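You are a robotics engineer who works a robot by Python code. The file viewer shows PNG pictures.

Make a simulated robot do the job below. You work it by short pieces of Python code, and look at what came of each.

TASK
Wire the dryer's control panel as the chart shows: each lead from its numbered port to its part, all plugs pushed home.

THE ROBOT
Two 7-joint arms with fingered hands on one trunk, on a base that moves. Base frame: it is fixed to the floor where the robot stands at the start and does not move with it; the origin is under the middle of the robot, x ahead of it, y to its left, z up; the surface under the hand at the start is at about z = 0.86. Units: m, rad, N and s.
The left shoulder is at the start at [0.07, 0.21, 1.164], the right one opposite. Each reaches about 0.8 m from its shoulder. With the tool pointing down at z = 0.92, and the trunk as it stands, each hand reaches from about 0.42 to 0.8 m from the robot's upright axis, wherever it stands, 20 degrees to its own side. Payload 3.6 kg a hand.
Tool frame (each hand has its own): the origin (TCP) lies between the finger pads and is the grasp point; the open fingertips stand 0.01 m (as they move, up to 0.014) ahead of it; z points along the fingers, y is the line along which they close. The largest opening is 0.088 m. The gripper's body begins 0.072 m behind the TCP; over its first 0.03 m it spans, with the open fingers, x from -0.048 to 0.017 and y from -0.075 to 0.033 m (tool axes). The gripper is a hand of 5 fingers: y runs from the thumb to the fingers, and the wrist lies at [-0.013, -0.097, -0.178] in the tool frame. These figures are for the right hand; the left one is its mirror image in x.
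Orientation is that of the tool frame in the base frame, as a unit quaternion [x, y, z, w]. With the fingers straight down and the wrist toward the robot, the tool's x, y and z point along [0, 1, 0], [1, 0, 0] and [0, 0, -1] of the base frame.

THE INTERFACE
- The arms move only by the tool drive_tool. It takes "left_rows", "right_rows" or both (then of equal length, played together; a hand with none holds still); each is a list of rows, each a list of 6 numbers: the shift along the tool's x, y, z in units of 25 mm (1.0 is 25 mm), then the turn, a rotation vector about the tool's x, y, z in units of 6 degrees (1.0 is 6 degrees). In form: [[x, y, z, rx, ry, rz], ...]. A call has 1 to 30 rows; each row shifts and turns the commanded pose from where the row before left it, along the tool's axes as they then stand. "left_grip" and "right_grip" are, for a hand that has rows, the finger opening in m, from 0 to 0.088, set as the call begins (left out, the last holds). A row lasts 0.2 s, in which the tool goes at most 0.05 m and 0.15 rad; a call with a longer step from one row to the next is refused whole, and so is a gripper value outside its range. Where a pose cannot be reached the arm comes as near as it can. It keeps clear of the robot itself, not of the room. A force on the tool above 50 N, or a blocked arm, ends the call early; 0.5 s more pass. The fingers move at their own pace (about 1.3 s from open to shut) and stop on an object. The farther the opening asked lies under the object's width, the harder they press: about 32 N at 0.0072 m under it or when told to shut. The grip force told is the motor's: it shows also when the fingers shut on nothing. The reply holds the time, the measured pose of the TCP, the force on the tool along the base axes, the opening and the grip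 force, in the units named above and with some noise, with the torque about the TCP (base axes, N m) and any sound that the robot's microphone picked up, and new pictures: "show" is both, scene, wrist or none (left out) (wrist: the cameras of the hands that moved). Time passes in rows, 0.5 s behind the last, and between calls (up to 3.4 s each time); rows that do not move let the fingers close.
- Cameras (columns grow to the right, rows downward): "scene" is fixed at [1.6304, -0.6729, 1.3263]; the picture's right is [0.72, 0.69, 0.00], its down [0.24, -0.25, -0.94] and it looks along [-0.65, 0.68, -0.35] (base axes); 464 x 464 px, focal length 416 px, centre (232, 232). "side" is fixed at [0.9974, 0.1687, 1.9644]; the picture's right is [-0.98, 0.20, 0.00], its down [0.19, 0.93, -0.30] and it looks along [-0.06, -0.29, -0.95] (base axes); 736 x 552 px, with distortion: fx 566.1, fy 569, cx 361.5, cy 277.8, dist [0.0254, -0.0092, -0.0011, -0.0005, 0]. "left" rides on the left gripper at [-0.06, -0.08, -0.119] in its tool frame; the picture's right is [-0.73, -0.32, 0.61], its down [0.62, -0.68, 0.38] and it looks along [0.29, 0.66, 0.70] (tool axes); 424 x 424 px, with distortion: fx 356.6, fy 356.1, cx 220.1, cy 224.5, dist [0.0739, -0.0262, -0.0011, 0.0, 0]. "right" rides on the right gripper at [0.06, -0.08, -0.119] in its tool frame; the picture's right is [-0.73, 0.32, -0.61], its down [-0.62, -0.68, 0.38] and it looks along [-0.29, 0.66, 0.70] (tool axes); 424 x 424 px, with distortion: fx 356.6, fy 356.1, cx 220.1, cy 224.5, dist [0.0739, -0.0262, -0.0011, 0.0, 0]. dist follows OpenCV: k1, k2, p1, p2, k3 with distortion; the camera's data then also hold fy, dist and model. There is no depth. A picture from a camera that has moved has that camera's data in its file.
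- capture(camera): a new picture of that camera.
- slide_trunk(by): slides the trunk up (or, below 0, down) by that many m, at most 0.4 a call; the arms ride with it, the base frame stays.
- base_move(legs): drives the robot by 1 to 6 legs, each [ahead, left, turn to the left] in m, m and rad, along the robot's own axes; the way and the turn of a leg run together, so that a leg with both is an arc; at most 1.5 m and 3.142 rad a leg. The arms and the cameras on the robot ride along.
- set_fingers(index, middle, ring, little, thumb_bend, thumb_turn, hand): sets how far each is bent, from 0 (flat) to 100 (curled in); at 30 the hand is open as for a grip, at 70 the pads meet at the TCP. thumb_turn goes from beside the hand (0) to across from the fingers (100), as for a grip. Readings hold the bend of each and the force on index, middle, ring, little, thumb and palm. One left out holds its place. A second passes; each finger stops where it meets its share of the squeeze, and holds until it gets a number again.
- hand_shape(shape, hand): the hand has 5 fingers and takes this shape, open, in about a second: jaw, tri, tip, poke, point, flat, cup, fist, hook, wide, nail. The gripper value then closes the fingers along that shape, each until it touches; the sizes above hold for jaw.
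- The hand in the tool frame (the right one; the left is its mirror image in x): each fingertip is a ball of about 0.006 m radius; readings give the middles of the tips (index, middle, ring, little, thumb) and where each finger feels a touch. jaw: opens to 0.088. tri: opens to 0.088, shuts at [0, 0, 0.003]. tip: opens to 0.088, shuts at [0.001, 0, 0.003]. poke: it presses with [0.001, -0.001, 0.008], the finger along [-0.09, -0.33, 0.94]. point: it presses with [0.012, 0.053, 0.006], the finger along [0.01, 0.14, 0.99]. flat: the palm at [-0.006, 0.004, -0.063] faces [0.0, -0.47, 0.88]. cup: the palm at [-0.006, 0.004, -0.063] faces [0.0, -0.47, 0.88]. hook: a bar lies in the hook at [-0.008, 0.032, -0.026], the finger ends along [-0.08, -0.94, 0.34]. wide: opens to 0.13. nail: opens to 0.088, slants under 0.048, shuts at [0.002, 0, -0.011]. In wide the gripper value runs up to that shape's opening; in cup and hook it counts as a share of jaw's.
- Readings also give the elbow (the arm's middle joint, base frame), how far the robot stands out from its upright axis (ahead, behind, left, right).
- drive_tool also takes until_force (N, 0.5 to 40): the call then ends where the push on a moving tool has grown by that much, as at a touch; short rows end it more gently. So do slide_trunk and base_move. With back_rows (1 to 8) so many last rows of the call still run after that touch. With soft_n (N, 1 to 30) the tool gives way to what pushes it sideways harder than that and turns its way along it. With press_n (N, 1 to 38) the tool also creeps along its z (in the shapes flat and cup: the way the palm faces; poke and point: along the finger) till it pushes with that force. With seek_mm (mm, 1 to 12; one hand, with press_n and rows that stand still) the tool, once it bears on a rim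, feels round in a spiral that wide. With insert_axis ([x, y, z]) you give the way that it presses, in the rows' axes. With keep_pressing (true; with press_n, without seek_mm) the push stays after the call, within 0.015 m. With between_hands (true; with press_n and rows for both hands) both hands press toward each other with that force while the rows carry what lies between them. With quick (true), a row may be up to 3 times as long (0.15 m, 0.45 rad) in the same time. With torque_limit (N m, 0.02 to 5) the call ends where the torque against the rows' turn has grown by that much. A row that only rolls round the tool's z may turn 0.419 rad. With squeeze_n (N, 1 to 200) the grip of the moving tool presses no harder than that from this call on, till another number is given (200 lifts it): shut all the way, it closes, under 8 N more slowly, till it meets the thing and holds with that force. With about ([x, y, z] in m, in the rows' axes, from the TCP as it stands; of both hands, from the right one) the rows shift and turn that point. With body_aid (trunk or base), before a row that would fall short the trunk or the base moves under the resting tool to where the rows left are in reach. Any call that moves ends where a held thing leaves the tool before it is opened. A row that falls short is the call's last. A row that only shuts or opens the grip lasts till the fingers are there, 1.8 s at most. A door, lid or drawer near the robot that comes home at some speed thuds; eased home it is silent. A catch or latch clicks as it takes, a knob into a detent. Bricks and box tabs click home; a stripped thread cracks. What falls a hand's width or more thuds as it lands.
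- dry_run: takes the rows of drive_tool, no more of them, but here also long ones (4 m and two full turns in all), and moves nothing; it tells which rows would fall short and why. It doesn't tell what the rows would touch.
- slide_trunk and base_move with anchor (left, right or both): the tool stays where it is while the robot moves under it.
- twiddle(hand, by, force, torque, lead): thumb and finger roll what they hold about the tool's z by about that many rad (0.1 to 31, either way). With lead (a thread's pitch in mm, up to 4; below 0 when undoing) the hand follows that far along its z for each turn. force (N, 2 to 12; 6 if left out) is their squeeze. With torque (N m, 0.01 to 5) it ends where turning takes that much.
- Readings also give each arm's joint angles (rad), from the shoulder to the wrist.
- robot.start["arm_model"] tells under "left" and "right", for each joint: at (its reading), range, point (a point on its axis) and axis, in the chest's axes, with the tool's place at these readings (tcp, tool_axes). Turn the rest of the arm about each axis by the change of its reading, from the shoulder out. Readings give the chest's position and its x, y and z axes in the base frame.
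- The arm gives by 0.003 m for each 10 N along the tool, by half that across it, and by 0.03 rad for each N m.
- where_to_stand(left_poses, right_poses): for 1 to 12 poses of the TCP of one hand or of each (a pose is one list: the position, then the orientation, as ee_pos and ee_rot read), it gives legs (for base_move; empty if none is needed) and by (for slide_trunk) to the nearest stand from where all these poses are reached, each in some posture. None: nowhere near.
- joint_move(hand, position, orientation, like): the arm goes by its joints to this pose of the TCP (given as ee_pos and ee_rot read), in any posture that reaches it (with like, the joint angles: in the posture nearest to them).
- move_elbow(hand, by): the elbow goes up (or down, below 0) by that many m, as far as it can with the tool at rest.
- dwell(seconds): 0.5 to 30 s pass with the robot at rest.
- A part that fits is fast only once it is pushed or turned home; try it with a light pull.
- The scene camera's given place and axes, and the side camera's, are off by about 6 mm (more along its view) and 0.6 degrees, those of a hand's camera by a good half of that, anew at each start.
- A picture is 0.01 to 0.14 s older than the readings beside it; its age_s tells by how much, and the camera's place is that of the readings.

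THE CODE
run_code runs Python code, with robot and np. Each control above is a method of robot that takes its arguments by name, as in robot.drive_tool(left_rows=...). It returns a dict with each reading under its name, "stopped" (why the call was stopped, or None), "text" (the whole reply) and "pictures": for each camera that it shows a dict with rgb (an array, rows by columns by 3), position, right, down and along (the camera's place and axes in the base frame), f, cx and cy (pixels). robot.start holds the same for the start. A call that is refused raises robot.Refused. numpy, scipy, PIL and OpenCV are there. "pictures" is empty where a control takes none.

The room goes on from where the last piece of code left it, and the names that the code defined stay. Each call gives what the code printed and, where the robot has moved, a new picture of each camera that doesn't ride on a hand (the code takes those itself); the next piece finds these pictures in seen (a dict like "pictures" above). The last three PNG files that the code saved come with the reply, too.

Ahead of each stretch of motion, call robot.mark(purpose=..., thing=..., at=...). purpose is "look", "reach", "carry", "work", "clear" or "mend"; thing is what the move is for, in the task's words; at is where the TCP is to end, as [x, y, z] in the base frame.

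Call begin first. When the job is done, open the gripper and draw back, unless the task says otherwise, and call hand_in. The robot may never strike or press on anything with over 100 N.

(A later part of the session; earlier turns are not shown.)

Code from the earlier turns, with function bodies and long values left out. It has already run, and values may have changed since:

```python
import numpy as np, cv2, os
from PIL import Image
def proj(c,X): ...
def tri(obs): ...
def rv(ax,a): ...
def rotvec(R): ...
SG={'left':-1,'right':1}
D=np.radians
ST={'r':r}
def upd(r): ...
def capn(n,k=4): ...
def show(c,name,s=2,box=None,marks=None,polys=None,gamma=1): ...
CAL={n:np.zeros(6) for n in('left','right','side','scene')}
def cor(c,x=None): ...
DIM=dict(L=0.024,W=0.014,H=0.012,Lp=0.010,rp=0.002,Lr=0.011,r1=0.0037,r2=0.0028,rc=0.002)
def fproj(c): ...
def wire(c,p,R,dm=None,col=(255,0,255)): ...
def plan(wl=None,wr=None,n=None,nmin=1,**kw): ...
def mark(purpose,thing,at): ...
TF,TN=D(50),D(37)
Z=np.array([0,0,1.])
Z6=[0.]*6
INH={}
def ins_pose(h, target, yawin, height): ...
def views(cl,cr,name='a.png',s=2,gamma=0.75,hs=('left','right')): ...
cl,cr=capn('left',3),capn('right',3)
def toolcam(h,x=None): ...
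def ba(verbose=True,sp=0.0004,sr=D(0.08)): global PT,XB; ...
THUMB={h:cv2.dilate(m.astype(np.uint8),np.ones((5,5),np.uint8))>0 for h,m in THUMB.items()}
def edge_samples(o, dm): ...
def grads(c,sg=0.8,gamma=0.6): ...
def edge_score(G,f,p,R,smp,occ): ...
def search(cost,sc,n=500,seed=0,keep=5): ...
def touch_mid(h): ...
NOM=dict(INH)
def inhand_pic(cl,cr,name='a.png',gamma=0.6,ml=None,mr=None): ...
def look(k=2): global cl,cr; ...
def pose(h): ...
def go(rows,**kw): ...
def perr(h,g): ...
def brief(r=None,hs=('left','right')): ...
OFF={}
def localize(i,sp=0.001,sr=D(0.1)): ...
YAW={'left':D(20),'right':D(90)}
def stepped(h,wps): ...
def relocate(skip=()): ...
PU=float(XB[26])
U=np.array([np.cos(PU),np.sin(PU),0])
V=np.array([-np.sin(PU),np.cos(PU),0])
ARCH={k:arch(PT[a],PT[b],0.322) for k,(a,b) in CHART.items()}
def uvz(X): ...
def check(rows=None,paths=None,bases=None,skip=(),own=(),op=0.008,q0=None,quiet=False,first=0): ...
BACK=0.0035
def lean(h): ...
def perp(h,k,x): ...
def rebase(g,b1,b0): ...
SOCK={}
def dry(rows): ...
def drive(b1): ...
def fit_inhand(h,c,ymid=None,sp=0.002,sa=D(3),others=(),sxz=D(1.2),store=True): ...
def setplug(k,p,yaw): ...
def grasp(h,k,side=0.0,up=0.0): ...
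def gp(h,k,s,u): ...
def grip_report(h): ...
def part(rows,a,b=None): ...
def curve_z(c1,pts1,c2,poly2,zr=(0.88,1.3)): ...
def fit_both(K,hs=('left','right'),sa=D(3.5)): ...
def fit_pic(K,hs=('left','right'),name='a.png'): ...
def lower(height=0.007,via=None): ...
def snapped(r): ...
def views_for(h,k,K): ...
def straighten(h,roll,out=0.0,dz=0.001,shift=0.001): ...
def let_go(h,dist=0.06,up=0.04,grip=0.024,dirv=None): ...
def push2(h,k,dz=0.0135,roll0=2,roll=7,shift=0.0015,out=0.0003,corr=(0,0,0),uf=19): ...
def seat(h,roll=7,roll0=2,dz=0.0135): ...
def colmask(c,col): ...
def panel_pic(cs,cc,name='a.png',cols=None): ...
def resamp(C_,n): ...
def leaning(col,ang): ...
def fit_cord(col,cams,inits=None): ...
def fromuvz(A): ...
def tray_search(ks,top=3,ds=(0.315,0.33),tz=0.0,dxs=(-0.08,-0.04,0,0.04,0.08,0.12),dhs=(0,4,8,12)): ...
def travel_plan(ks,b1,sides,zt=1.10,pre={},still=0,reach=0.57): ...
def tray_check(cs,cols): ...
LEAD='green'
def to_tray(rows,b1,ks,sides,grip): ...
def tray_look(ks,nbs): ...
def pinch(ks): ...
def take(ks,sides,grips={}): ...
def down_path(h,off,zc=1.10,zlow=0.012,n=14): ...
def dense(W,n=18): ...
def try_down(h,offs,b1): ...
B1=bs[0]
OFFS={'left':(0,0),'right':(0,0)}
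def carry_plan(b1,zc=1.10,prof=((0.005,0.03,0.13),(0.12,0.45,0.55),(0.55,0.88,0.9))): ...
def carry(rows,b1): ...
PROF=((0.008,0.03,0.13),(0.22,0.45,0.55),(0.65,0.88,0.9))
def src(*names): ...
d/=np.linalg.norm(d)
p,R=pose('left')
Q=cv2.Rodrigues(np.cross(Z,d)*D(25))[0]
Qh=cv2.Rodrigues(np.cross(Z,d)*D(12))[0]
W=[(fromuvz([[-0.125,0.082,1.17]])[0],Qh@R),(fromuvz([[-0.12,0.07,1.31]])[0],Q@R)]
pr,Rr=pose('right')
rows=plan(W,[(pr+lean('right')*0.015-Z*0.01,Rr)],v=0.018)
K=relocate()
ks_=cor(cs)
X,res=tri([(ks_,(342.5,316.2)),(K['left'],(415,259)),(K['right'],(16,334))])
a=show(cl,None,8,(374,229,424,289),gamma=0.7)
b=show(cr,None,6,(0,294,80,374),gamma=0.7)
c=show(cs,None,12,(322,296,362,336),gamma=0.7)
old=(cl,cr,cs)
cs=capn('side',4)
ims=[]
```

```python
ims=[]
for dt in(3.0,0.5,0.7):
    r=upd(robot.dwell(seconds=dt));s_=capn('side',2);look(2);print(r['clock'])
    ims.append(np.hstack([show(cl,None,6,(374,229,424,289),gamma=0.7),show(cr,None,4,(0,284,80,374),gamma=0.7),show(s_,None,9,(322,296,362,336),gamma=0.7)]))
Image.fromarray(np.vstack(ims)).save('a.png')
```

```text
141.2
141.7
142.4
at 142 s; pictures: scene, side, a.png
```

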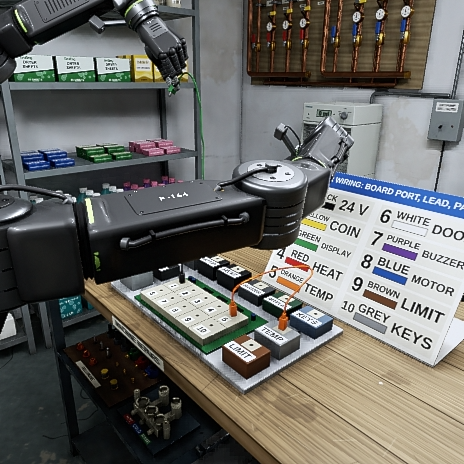

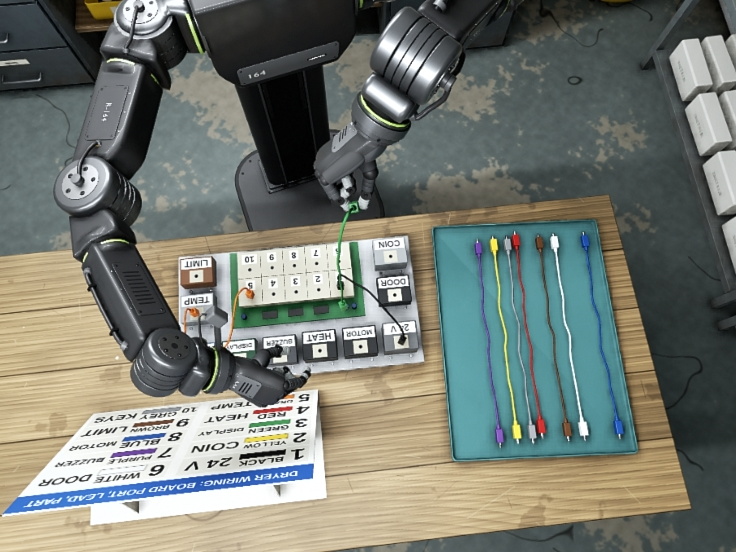

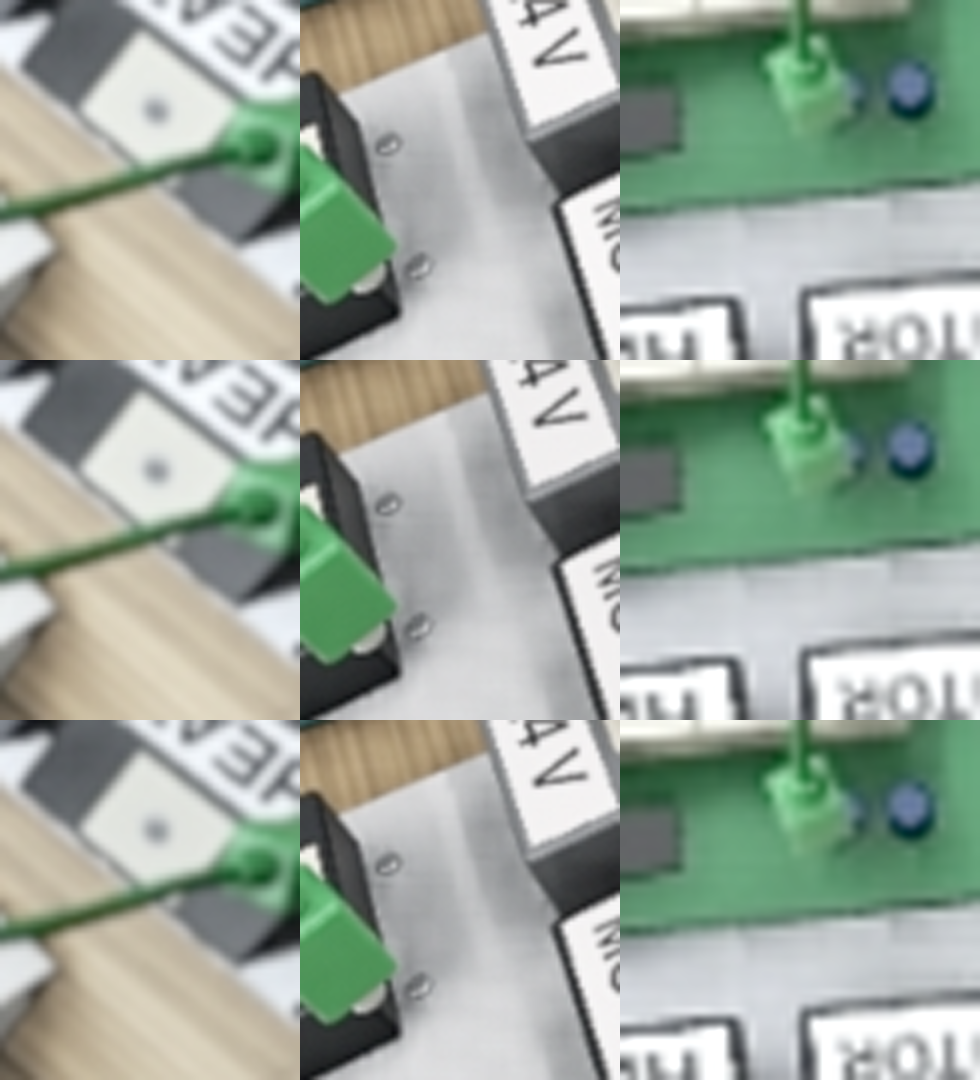

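```python
cs=capn('side',4);look(3);K=relocate();ks_=cor(cs)
X,res=tri([(ks_,(343.1,305.4)),(K['left'],(419.8,254)),(K['right'],(8.7,341.5))]);print(np.round(uvz(X),4),res)
def fit6(vs,p0,R0,sp=0.002,sa=D(8),sroll=D(10),n=1500,wt=None):
    ex=[(grads(k),fproj(k),edge_samples(R0.T@(k['position']-p0),DIM),o) for k,o in vs];wt=wt or [1]*len(vs)
    sc=np.array([sp,sp,sp,sroll,sa,sa])
    P_=lambda x:(p0+x[:3],R0@cv2.Rodrigues(x[3:])[0])
    x,fv=search(lambda x:-sum(w*edge_score(G,f,*P_(x),s,o) for w,(G,f,s,o) in zip(wt,ex))+2*((x/sc)**2).sum(),sc,n=n,keep=5)
    return P_(x),-fv
def hangR(a):
    y=U*np.cos(a)+V*np.sin(a);return np.c_[-Z,y,np.cross(-Z,y)]
vs=[(K['right'],None),(K['left'],None),(ks_,None)]
out=[]
for a in(0,22,45,67):
    (p,R),s=fit6(vs,X,hangR(D(a)),n=800,wt=[1,0.7,0.5]);out.append((s,p,R))
    print(a,round(s),np.round(uvz(p),4),'axis',np.round([R[:,0]@U,R[:,0]@V,R[2,0]],2),'y heading',round(np.degrees(np.arctan2(R[:,1]@V,R[:,1]@U)),1))
s,p,R=max(out,key=lambda t:t[0]);HP=(p,R)
Image.fromarray(np.hstack([show(K['left'],None,8,(374,229,424,289),gamma=0.7,polys=wire(K['left'],p,R)),show(K['right'],None,6,(0,294,80,374),gamma=0.7,polys=wire(K['right'],p,R)),show(ks_,None,12,(322,286,362,326),gamma=0.7,polys=wire(ks_,p,R))])).save('a.png')
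print('black arch nearest',np.round(np.linalg.norm(ARCH['black']-p,axis=1).min(),3))
```

```text
42 left 4:[1.7 0. ] q0.93; 10:[ 1.5 -0. ] q0.90; LIMIT:[1.1 0.2] q0.84; KEYS:[1.3 0.4] q0.84; DISPLAY:[ 1.8 -0.2] q0.66 X; BUZZER:[ 2.2 -0.2] q0.78; HEAT:[2.1 0.6] q0.94
43 right HEAT:[-0.3  0.2] q0.92; MOTOR:[-0.3  0.2] q0.91
left true-minus-assumed TCP mm [1.1 0.3 0.8] res 0.6
right true-minus-assumed TCP mm [0.  0.2 0.1] res 0.1
[-0.0895  0.1232  1.0128] [array([-0.7,  1. ]), array([ 1.2, -1.1]), array([-1.1, -2.4])]
0 462 [-0.0904  0.1219  1.0134] axis [-0.07 -0.05 -1.  ] y heading 14.9
22 430 [-0.0903  0.1214  1.0142] axis [-0.01 -0.   -1.  ] y heading 23.1
45 399 [-0.0904  0.1213  1.0139] axis [-0.01  0.   -1.  ] y heading 24.5
67 440 [-0.0903  0.1221  1.0139] axis [-0.06 -0.04 -1.  ] y heading 104.8
black arch nearest 0.046
at 142 s; pictures: a.png
```

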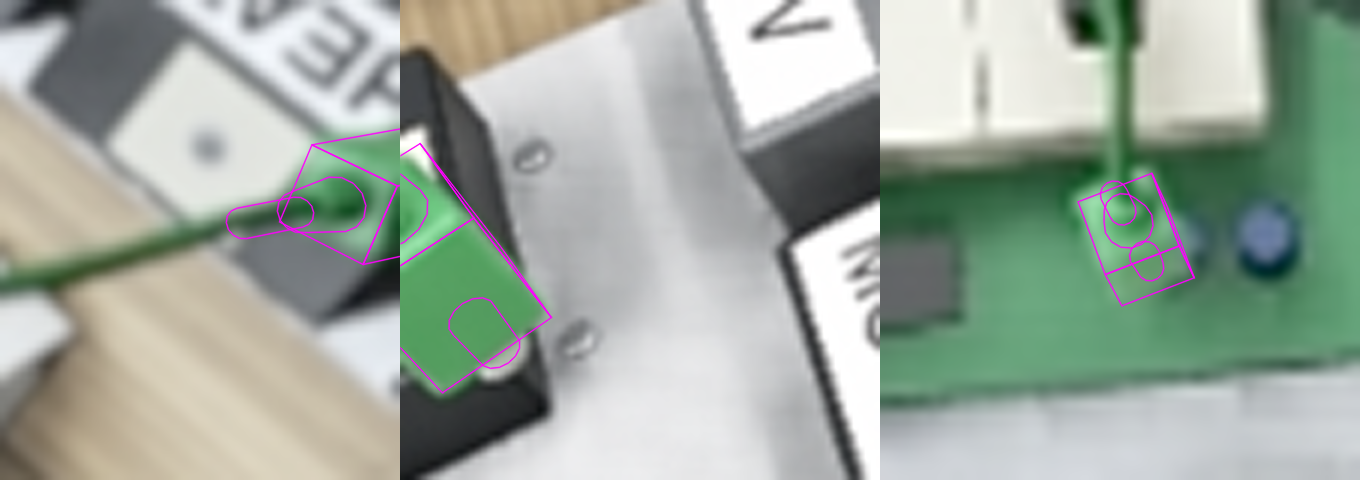

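```python
def air_grasp(h,p,R,yawin):
    ax=R[:,0];yw=np.array([np.cos(PU+np.pi/2+SG[h]*yawin),np.sin(PU+np.pi/2+SG[h]*yawin),0])
    y=max([R[:,1],-R[:,1],R[:,2],-R[:,2]],key=lambda v:v@yw)
    a=np.array([-SG[h]*np.cos(TF),0,np.sin(TF)]);A=np.c_[a,[0,1,0],np.cross(a,[0,1,0])];B=np.c_[ax,y,np.cross(ax,y)];Rt=B@A.T
    return (p-ax*BACK-Rt@np.array([SG[h]*0.001,0,0.0028]),Rt),(p,B)
Rm=HP[1]@rv([1,0,0],-D(3))
g,_=air_grasp('right',HP[0],Rm,D(18));print('y heading',np.degrees(np.arctan2(g[1][:,1]@V,g[1][:,1]@U)))
l=-g[1][:,2].copy();l[2]=0;l/=np.linalg.norm(l)
pre=(g[0]+l*0.024+Z*0.006,g[1]);W=[(g[0]+l*0.06+Z*0.025,g[1]),pre]
rows=plan(None,W,v=0.022);check(rows,op=0.03);dry(plan(None,W+[g]))
check(paths={'right':[pre,g]},op=0.03)
```

```text
y heading 107.97548687730374
right: ik 0 static 88 chart/palm@0 
hands 147@7
dry 7 rows: every row is in reach
right: ik 0 static 99 MOTOR/index@1 
hands 140@1
at 142 s; pictures: scene, side
```

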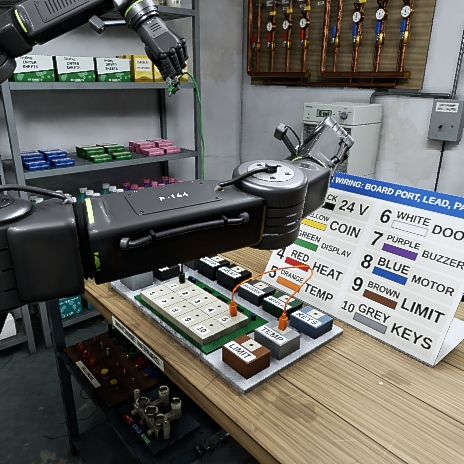

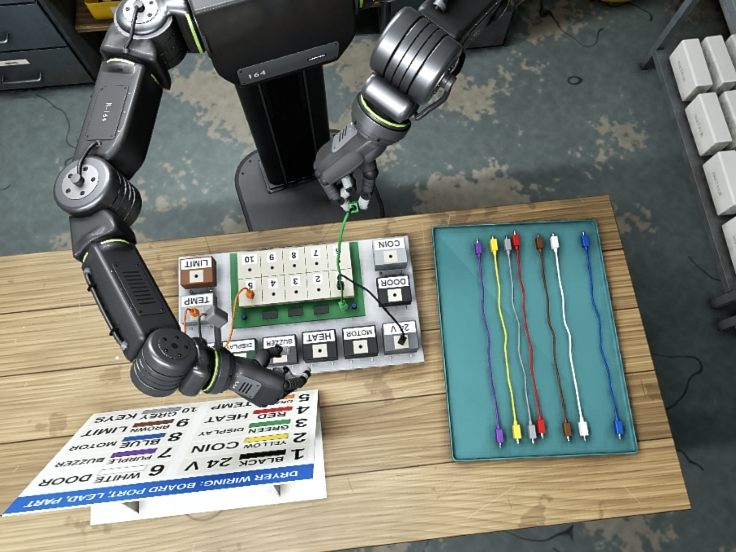

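```python
mark('mend','green lead',g[0])
r=go(rows);brief()
cs=capn('side',4);look(3);K=relocate();ks_=cor(cs)
vs=[(K['right'],None),(K['left'],None),(ks_,None)]
(p,R),s=fit6(vs,HP[0],Rm,n=1200,wt=[1,0.6,0.4],sa=D(4),sroll=D(6))
print(round(s),np.round(uvz(p),4),'axis',np.round([R[:,0]@U,R[:,0]@V,R[2,0]],2),'y heading',round(np.degrees(np.arctan2(R[:,1]@V,R[:,1]@U)),1))
def crop3(p,R,name='a.png'):
    ims=[]
    for k,s,rr in((K['right'],5,50),(K['left'],10,25),(ks_,12.5,20)):
        u,v=np.round(proj(k,p)).astype(int);u=min(max(u,rr),k['rgb'].shape[1]-rr);v=min(max(v,rr),k['rgb'].shape[0]-rr)
        ims.append(show(k,None,s,(u-rr,v-rr,u+rr,v+rr),gamma=0.7,polys=wire(k,p,R)))
    Image.fromarray(np.hstack(ims)).save(name)
crop3(p,R);HP2=(p,R)
```

```text
t 144.4 stopped: None | base [ 1.006 -0.661  1.7  ] 0.002
  left F [-0.2, -0.3, -0.6] T [0.01, -0.02, 0.03] open 0.0085 grip 7.3 ff [6.0, 0.1, 0.1, 0.1, 5.9, 0.0] q [ 2.27  0.24 -1.64  1.01  2.32 -1.4  -1.18]
  right F [0.2, 0.6, 0.2] T [-0.02, 0.0, 0.0] open 0.0301 grip 0.0 ff [0.0, 0.1, 0.0, 0.0, 0.1, 0.1] q [ 1.65  0.85 -1.73  1.73  1.55 -0.51  1.11]
   > left_touch: [[-0.0005, 0.0064, 0.0024], -, -, -, [-0.0012, -0.0062, 0.0013]]
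44 left 4:[ 1.6 -0. ] q0.92; 10:[ 1.4 -0. ] q0.90; LIMIT:[1.1 0.1] q0.84; KEYS:[-1.3  1.2] q0.81; DISPLAY:[ 2.3 -0.8] q0.52 X; HEAT:[ 3. -1.] q0.42 X
45 right 
left true-minus-assumed TCP mm [ 1.2  0.3 -0.2] res 2.0
right no holes seen
568 [-0.0914  0.1178  1.0125] axis [-0.06  0.02 -1.  ] y heading 14.0
at 144 s; pictures: scene, side, a.png
```

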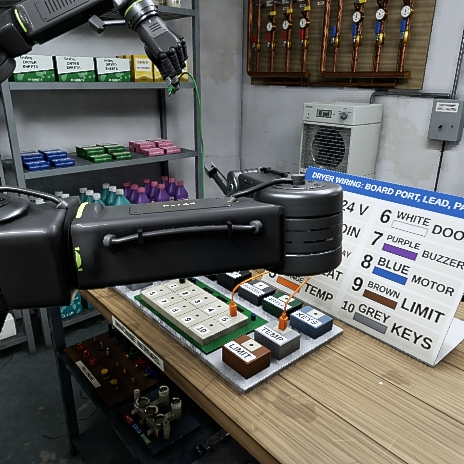

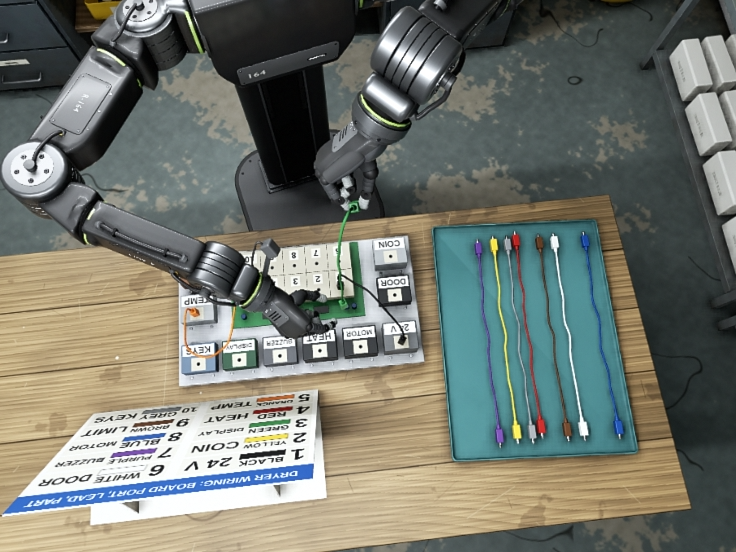

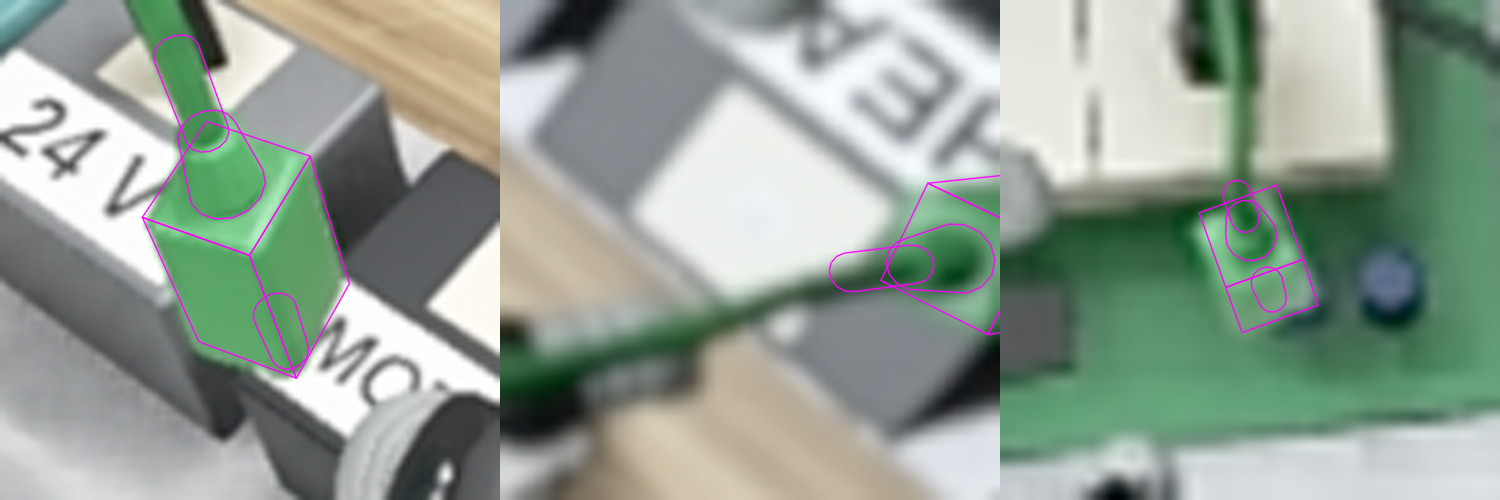

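```python
look(4);kr=cor(cr)
(p1,R1),s=fit6([(kr,None)],HP2[0],HP2[1],n=1200,sa=D(3),sroll=D(4))
print(round(s),np.round(uvz(p1),4),'axis',np.round([R1[:,0]@U,R1[:,0]@V,R1[2,0]],2),'y heading',round(np.degrees(np.arctan2(R1[:,1]@V,R1[:,1]@U)),1))
pt,Rt=pose('right');print('in tool',np.round(Rt.T@(p1-pt)*1000,1),np.round(Rt.T@(HP2[0]-pt)*1000,1),'ray',np.round(Rt.T@(p1-kr['position'])/np.linalg.norm(p1-kr['position']),2))
old=INH['left'];print('old left tilt',np.degrees(np.arctan2(old[1][0,0],old[1][2,0])),np.round(old[0]*1000,1))
keep=NOM['left'];NOM['left']=old;fit_inhand('left',cl,store=False,sa=D(5));NOM['left']=keep
a=show(kr,None,2,gamma=0.7,polys=wire(kr,p1,R1));b=show(cl,None,6,(170,230,310,371),polys=wire(toolcam('left'),*old),gamma=0.6)
Image.fromarray(np.hstack([a[:846],b[:846]])).save('a.png')
```

```text
398 [-0.0892  0.1165  1.0159] axis [-0.09  0.04 -1.  ] y heading 15.0
in tool [14.7 -3.5 25.6] [13.5 -1.5 29.2] ray [-0.26  0.45  0.85]
old left tilt -48.245676890668065 [-0.6  0.1  5.8]
left dx mm [ 0.  -0.1  0.7] rot [-0.  -5.2  0. ] score 422 mid [-0.8 -0.   6.5] tip [-17.1  -0.1  18.6] tilt -53.5
at 144 s; pictures: a.png
```

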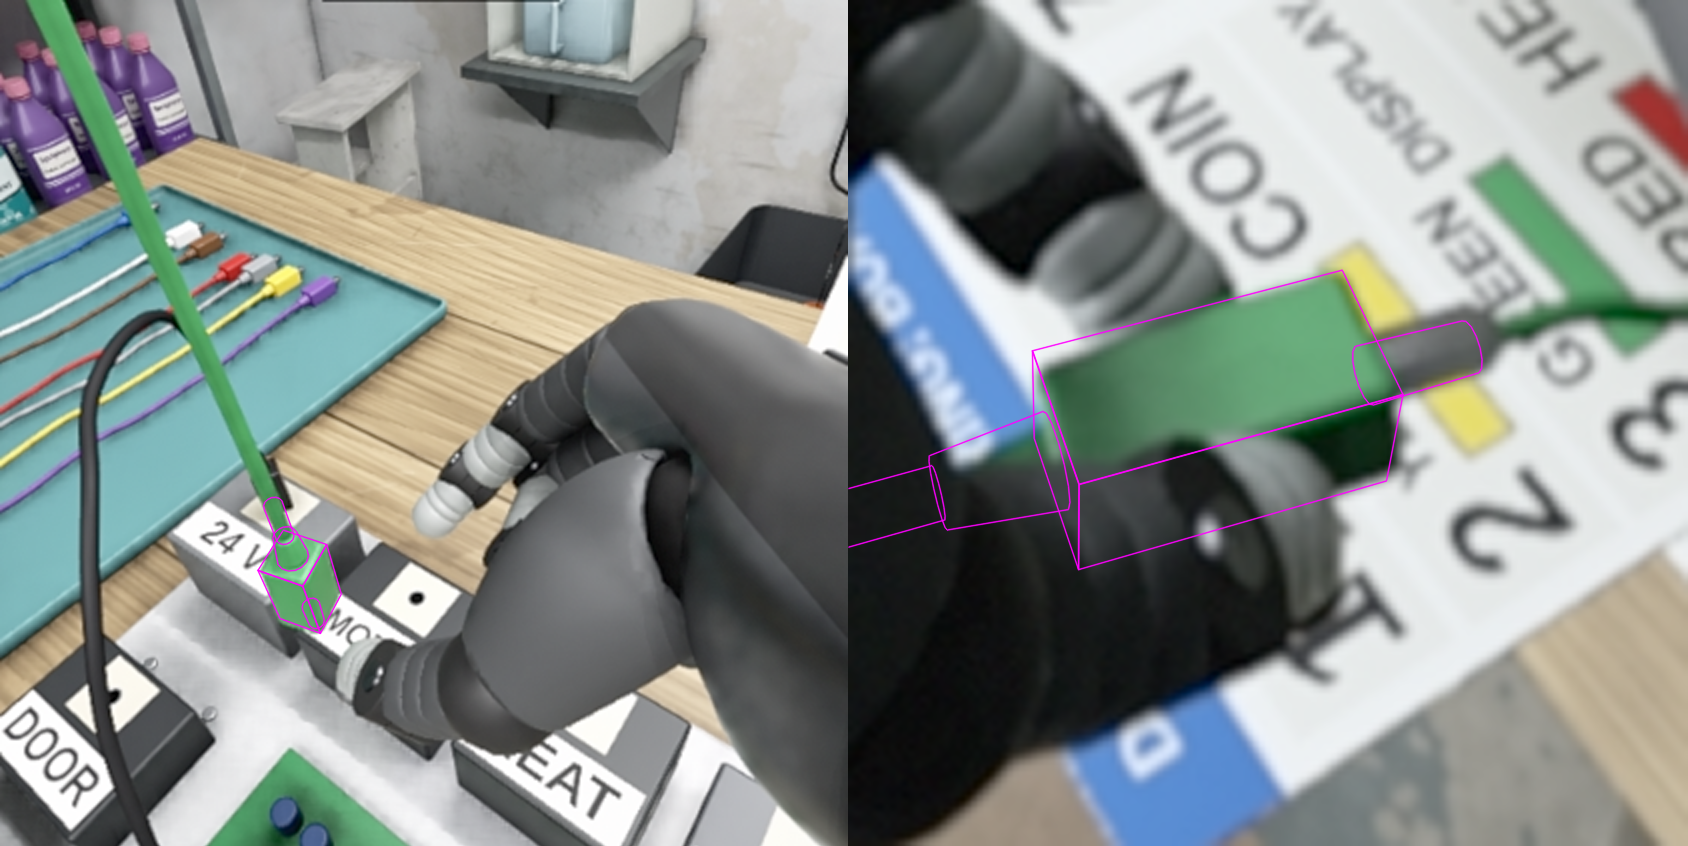

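```python
pm=HP2[0]*0.65+p1*0.35
Rm=HP2[1]@cv2.Rodrigues(rotvec(HP2[1].T@R1)*0.4)[0]
g,HPB=air_grasp('right',pm,Rm,D(18));kr_prev=kr
rows=plan(None,[g],v=0.008,nmin=4);print(len(rows['right_rows']))
r=go(rows);brief(hs=['right']);perr('right',g)
cs=capn('side',4);look(4);kr=cor(cr);kl=cor(cl,CAL['left']+localize(42));ks_=cor(cs);K={'left':kl,'right':kr}
(p2,R2),s=fit6([(kr,THUMB['right']),(kr_prev,None),(kl,None),(ks_,None)],HPB[0],HPB[1],n=1200,sa=D(3),sroll=D(4),wt=[1,1,0.6,0.4])
pt,Rt=pose('right');a_=Rt.T@R2[:,0];c_=Rt.T@(p2-pt)-np.array([0.001,0,0.0028])
print(round(s),'centre from pinch: along',round(c_@a_*1000,1),'y',round(c_[1]*1000,1),'across',round(c_@np.cross(a_,[0,1,0])*1000,1),'axis',np.round(a_,2),'face',np.round(Rt.T@R2[:,1],2))
crop3(p2,R2)
tips=np.array(ST['r']['right_fingertips'],float);print(tips[[0,4]])
show(kl,'b.png',8,(300,200,424,324),gamma=0.7,polys=wire(kl,p2,R2),marks=[(proj(kl,pt+Rt@t),) for t in tips[[0,4]]])
```

```text
4
t 145.7 stopped: None | base [ 1.006 -0.661  1.7  ] 0.002
  right F [0.0, 0.2, 0.7] T [-0.03, -0.01, 0.01] open 0.0301 grip 0.1 ff [0.0, 0.1, 0.1, 0.0, 0.0, 0.0] q [ 1.64  0.81 -1.75  1.83  1.09 -0.51  1.56]
   > left_touch: [[-0.0009, 0.0058, 0.0033], -, -, -, [-0.0011, -0.0054, 0.0022]]
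right err mm [-0.1  1.7 -0.7] deg [ 0.04  0.03 -0.11] read-cam [-0.4  1.6  0.2] elbow [1.375, -0.3102, 1.1773]
left true-minus-assumed TCP mm [1.1 0.3 0.8] res 0.6
817 centre from pinch: along 4.4 y -1.1 across -0.9 axis [-0.66 -0.02  0.75] face [0.05 1.   0.07]
[[ 0.0003  0.021   0.003 ]
 [-0.0002 -0.0222  0.0024]]
at 146 s; pictures: scene, side, a.png, b.png
```

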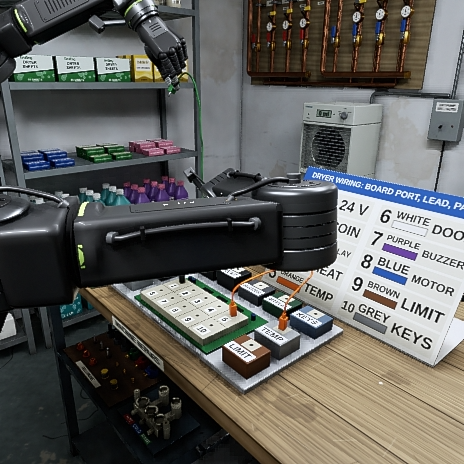

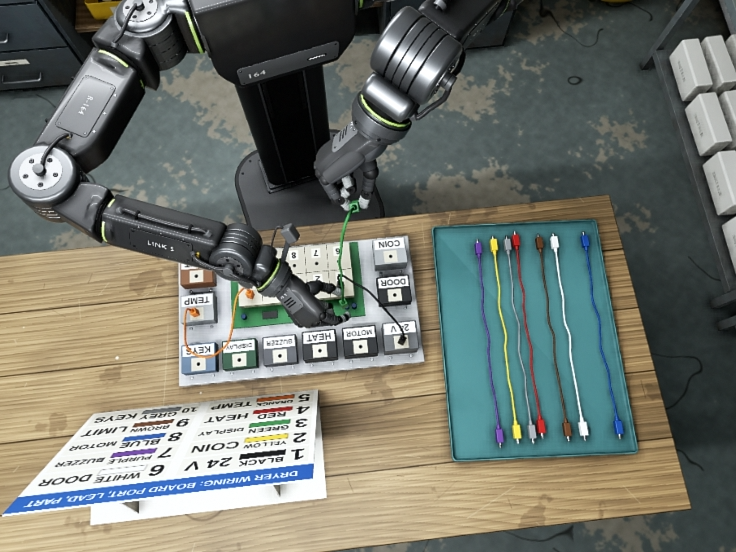

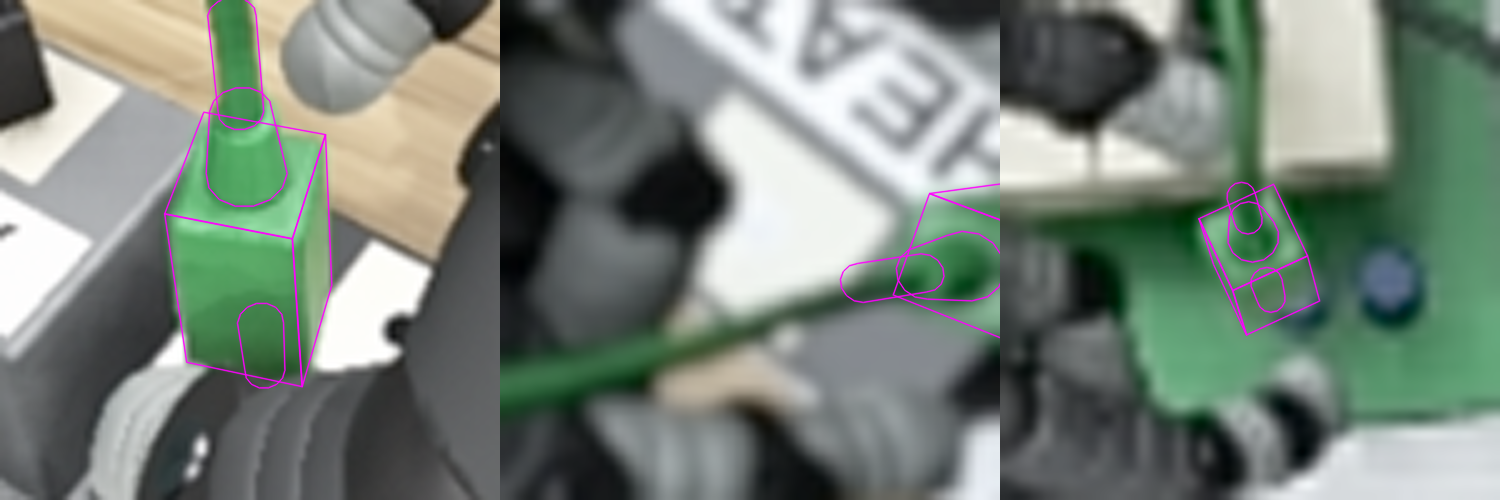

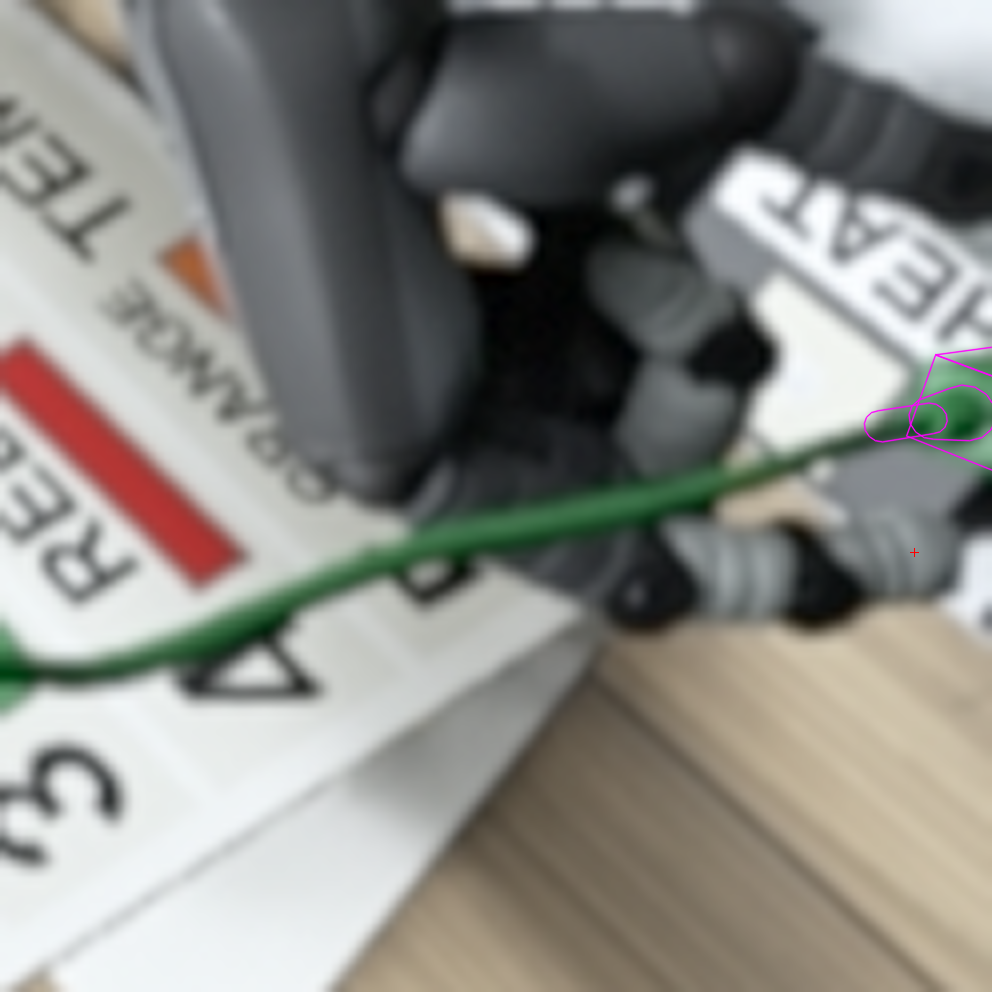

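```python
g,HPB=air_grasp('right',p2,R2,D(18));g=(g[0],pose('right')[1]@cv2.Rodrigues(rotvec(pose('right')[1].T@g[1])*0.6)[0])
g=(p2-R2[:,0]*BACK-g[1]@np.array([0.001,0,0.0028]),g[1])
r=go(stepped('right',[g]));perr('right',g)
r=go({'right_rows':[Z6]},squeeze_n=14,right_grip=0.0);brief()
a=np.array([-np.cos(TF),0,np.sin(TF)]);t=touch_mid('right');print(t)
INH['right']=(np.array([0.001,t[1] if t is not None else 0,0.0028])+a*BACK,np.c_[a,[0,1,0],np.cross(a,[0,1,0])]);NOM['right']=INH['right']
OFF['right']=np.zeros(3)
fit_inhand('right',cr);fit_inhand('left',cl);inhand_pic(cl,cr)
```

```text
right err mm [-0.3  0.   0.2] deg [-0.06 -0.04 -0.18] read-cam [-0.9  0.5  0.2] elbow [1.372, -0.3071, 1.1817]
t 148.4 stopped: None | base [ 1.006 -0.661  1.7  ] 0.002
  left F [0.2, 0.5, 0.0] T [-0.02, -0.01, 0.01] open 0.0102 grip 6.8 ff [6.4, 0.1, 0.1, 0.0, 6.3, 0.1] q [ 2.27  0.24 -1.64  1.01  2.32 -1.4  -1.18]
  right F [0.1, 0.3, -0.2] T [0.0, -0.02, 0.01] open 0.0078 grip 14.0 ff [13.3, 0.0, 0.1, 0.1, 13.3, 0.0] q [ 1.67  0.8  -1.78  1.8   1.22 -0.49  1.42]
   > left_mean force: [-0.11, -0.14, -0.06]
   > left_touch: [[-0.0012, 0.0041, 0.0026], -, -, -, [-0.0016, -0.0069, 0.003]]
   > right_mean force: [0.06, 0.14, 0.05]
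   > right_touch: [[0.0011, 0.0052, 0.0031], -, -, -, [-0.0001, -0.0077, 0.002]]
[ 0.0005 -0.0013  0.0026]
right dx mm [-0.9 -0.1 -0.3] rot [-0.1 -0.4 -0.1] score 230 mid [-2.2 -1.4  5.1] tip [-15.3  -1.3  20.6] tilt -40.4
left dx mm [-0.4  0.2 -0.5] rot [-0.2 -3.7  0.3] score 414 mid [-1.8 -1.2  5.1] tip [-18.1  -1.3  17.2] tilt -53.6
at 148 s; pictures: scene, side, a.png
```

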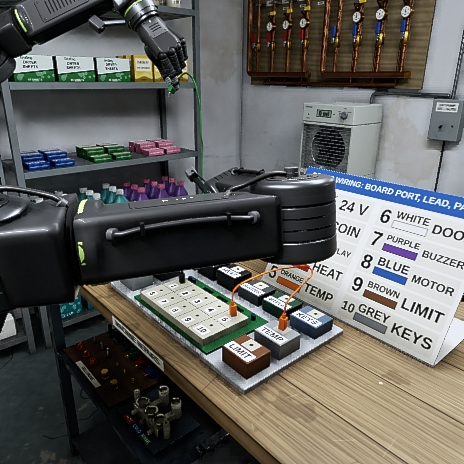

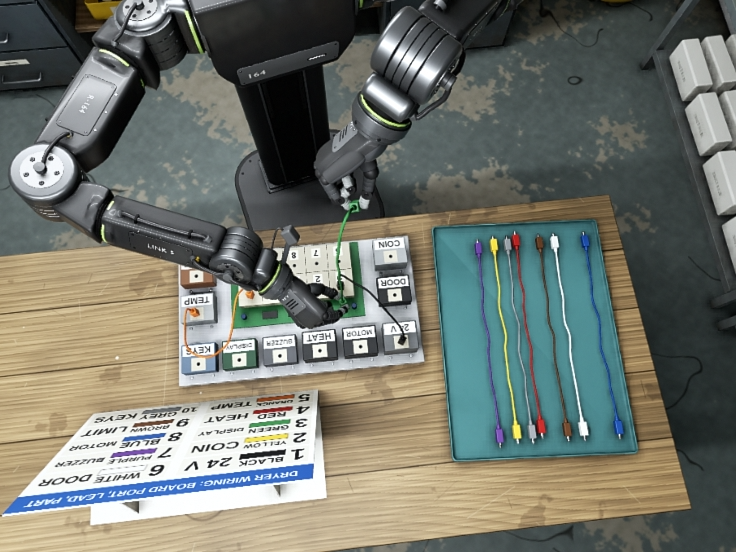

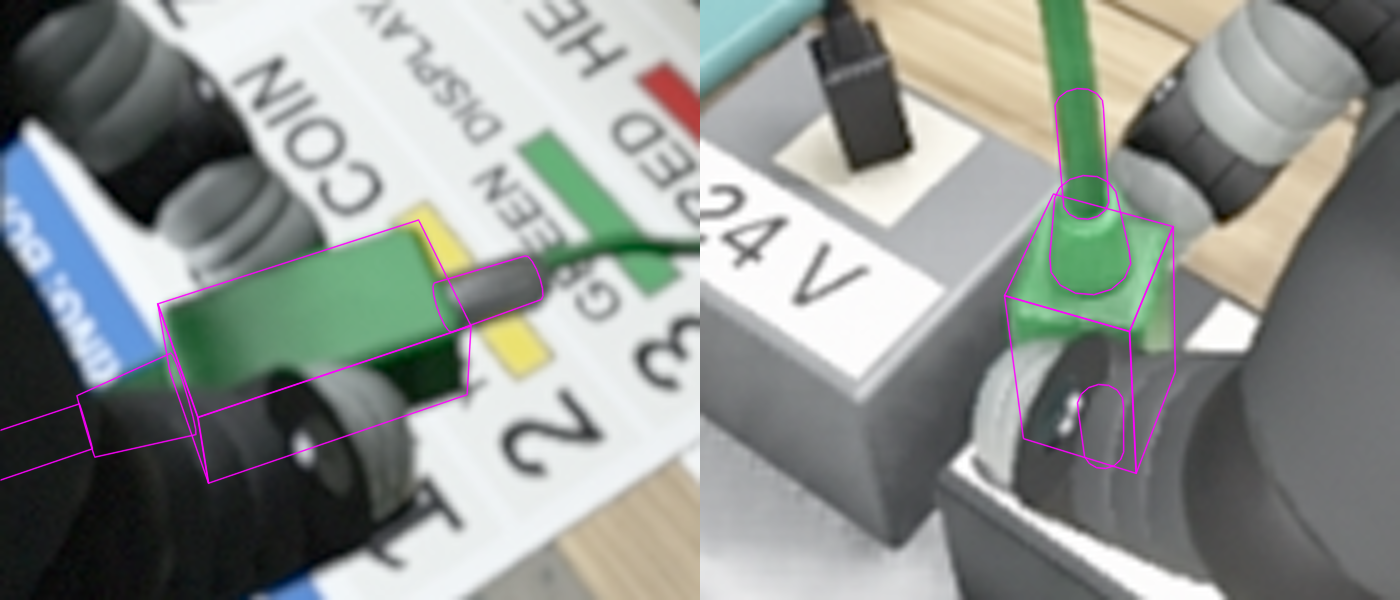

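```python
def carry(rows,b1,purpose='carry'):
    mark(purpose,LEAD+' lead',ins_pose('right',PT[SOCK['right']],YAW['right'],0.008)[0])
    r=go(rows,squeeze_n=14,left_grip=0.0,right_grip=0.0);brief()
    if r['stopped'] is None and min(r['left_grip_force'],r['right_grip_force'])>4:
        r=drive(b1);K=relocate();fit_both(K);inhand_pic(cl,cr);return K
    inhand_pic(cl,cr)
print(SOCK,{h:np.degrees(y) for h,y in YAW.items()},OFFS,B1,PROF)
rows,ok=carry_plan(B1,prof=((0.3,0.3,0.3),(0.65,0.65,0.65)));print(ok,len(rows['left_rows']))
try_down('right',[(0,0),(0,0.015),(0,0.03),(-0.02,0.02),(-0.03,0.0)],B1)
```

```text
{'left': '3', 'right': 'DISPLAY'} {'left': np.float64(90.0), 'right': np.float64(42.0)} {'left': (0, 0), 'right': (0, 0.03)} [ 1.1726 -0.6803  1.7366] ((0.008, 0.03, 0.13), (0.22, 0.45, 0.55), (0.65, 0.88, 0.9))
-- lift
left: ik 0 static 183 COIN/thumb@8
right: ik 0 static 97 chart/palm@8 
hands 108@2
cord [0.285 0.221 0.178 0.176 0.19 ] angle [63. 71. 78. 86. 90.]
-- drive [-0.044 -0.162  0.036] least edge distance 0.357
left: ik 0 static 183 COIN/thumb@0
right: ik 0 static 97 chart/palm@0 
hands 168@2
-- down
left: ik 0 static 27 plate/index@12
right: ik 0 static 24 KEYS/curl@12 | arch5 -7@11 
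hands 145@11
dry 11 rows: every row is in reach
True 9
right off (0, 0) ik 0 static 31plate | arch5 -12@16
right off (0, 0.015) ik 0 static 31plate | arch5 -10@13
right off (0, 0.03) ik 0 static 25chart | arch5 -7@17
right off (-0.02, 0.02) ik 0 static 31plate | arch5 -7@17
right off (-0.03, 0.0) ik 0 static 26BUZZER | arch5 -11@16
at 148 s; pictures: scene, side
```

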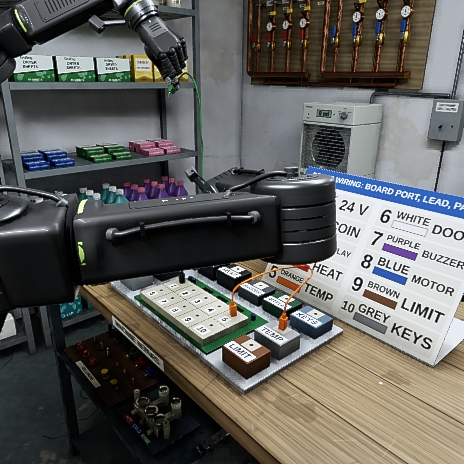

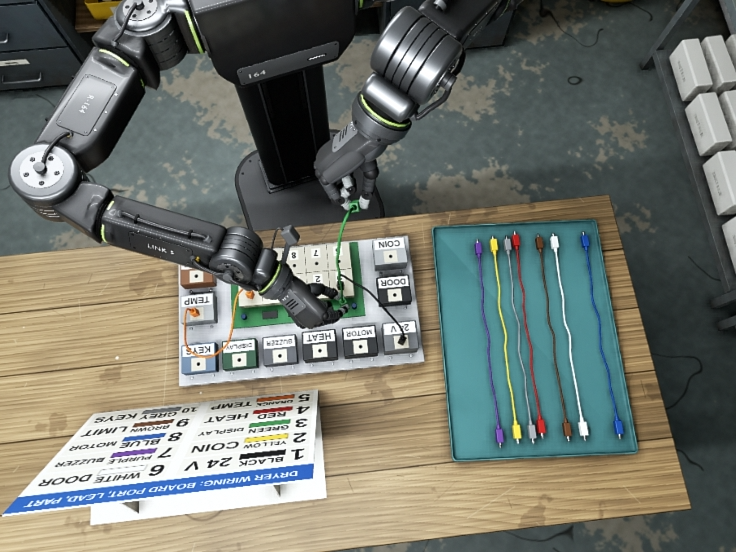

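```python
K=carry(rows,B1)
if K: fit_pic(K,name='b.png')
```

```text
t 151.7 stopped: None | base [ 1.006 -0.662  1.7  ] 0.0
  left F [0.5, -0.1, -0.3] T [0.03, 0.0, -0.02] open 0.009 grip 6.2 ff [5.6, 0.0, 0.0, 0.0, 5.6, 0.0] q [ 2.05  0.76 -1.98  2.01  1.47 -0.32 -0.71]
  right F [0.0, -0.6, 0.5] T [0.0, -0.01, -0.01] open 0.0077 grip 14.2 ff [13.0, 0.0, 0.1, 0.1, 13.0, 0.0] q [ 1.63  0.57 -1.43  0.91  2.22 -1.13  0.01]
   > left_touch: [[-0.0009, 0.0045, 0.0029], -, -, -, [-0.0014, -0.0074, 0.0018]]
   > right_touch: [[0.0006, 0.0045, 0.0034], -, -, -, [-0.0005, -0.0071, 0.0022]]
t 154.0 stopped: None | base [ 1.172 -0.681  1.738] 0.001
  left F [0.2, 0.1, -0.5] T [-0.01, -0.02, -0.01] open 0.009 grip 5.9 ff [5.7, 0.1, 0.1, 0.0, 5.7, 0.1] q [ 2.05  0.76 -1.98  2.01  1.47 -0.32 -0.71]
  right F [0.0, 0.1, -0.2] T [0.02, 0.02, -0.03] open 0.0077 grip 14.3 ff [12.9, 0.0, 0.1, 0.0, 12.9, 0.0] q [ 1.63  0.57 -1.43  0.9   2.22 -1.13  0.01]
   > left_touch: [[-0.0005, 0.0047, 0.0026], -, -, -, [-0.0003, -0.0069, 0.0018]]
   > right_touch: [[0.0002, 0.0049, 0.0037], -, -, -, [0.0004, -0.0073, 0.0018]]
46 left KEYS:[-7.7  5.6] q0.42 X; DISPLAY:[ 2.8 -0.1] q0.87
47 right BUZZER:[-0.2  0.6] q0.94; HEAT:[-0.2  0.3] q0.90; MOTOR:[-0.3  0.3] q0.89; DOOR:[-0.4  0.4] q0.84
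left true-minus-assumed TCP mm [0.9 0.3 1.5] res 0.3
right true-minus-assumed TCP mm [-0.2  0.3  0. ] res 0.1
1 view left dx mm [ 0.3  0.3 -0. ] rot [1.5 3.  1.9] score 388 mid [-0.8 -0.9  5.7] tip [-15.6  -1.8  19.6] tilt -46.9
2 views right dx mm [-0.8 -0.4 -0.4] rot [ 0.2  2.2 -0.3] score 371 mid [-2.  -1.6  5.1] tip [-14.4  -1.6  21.2] tilt -37.8
at 154 s; pictures: scene, side, a.png, b.png
```

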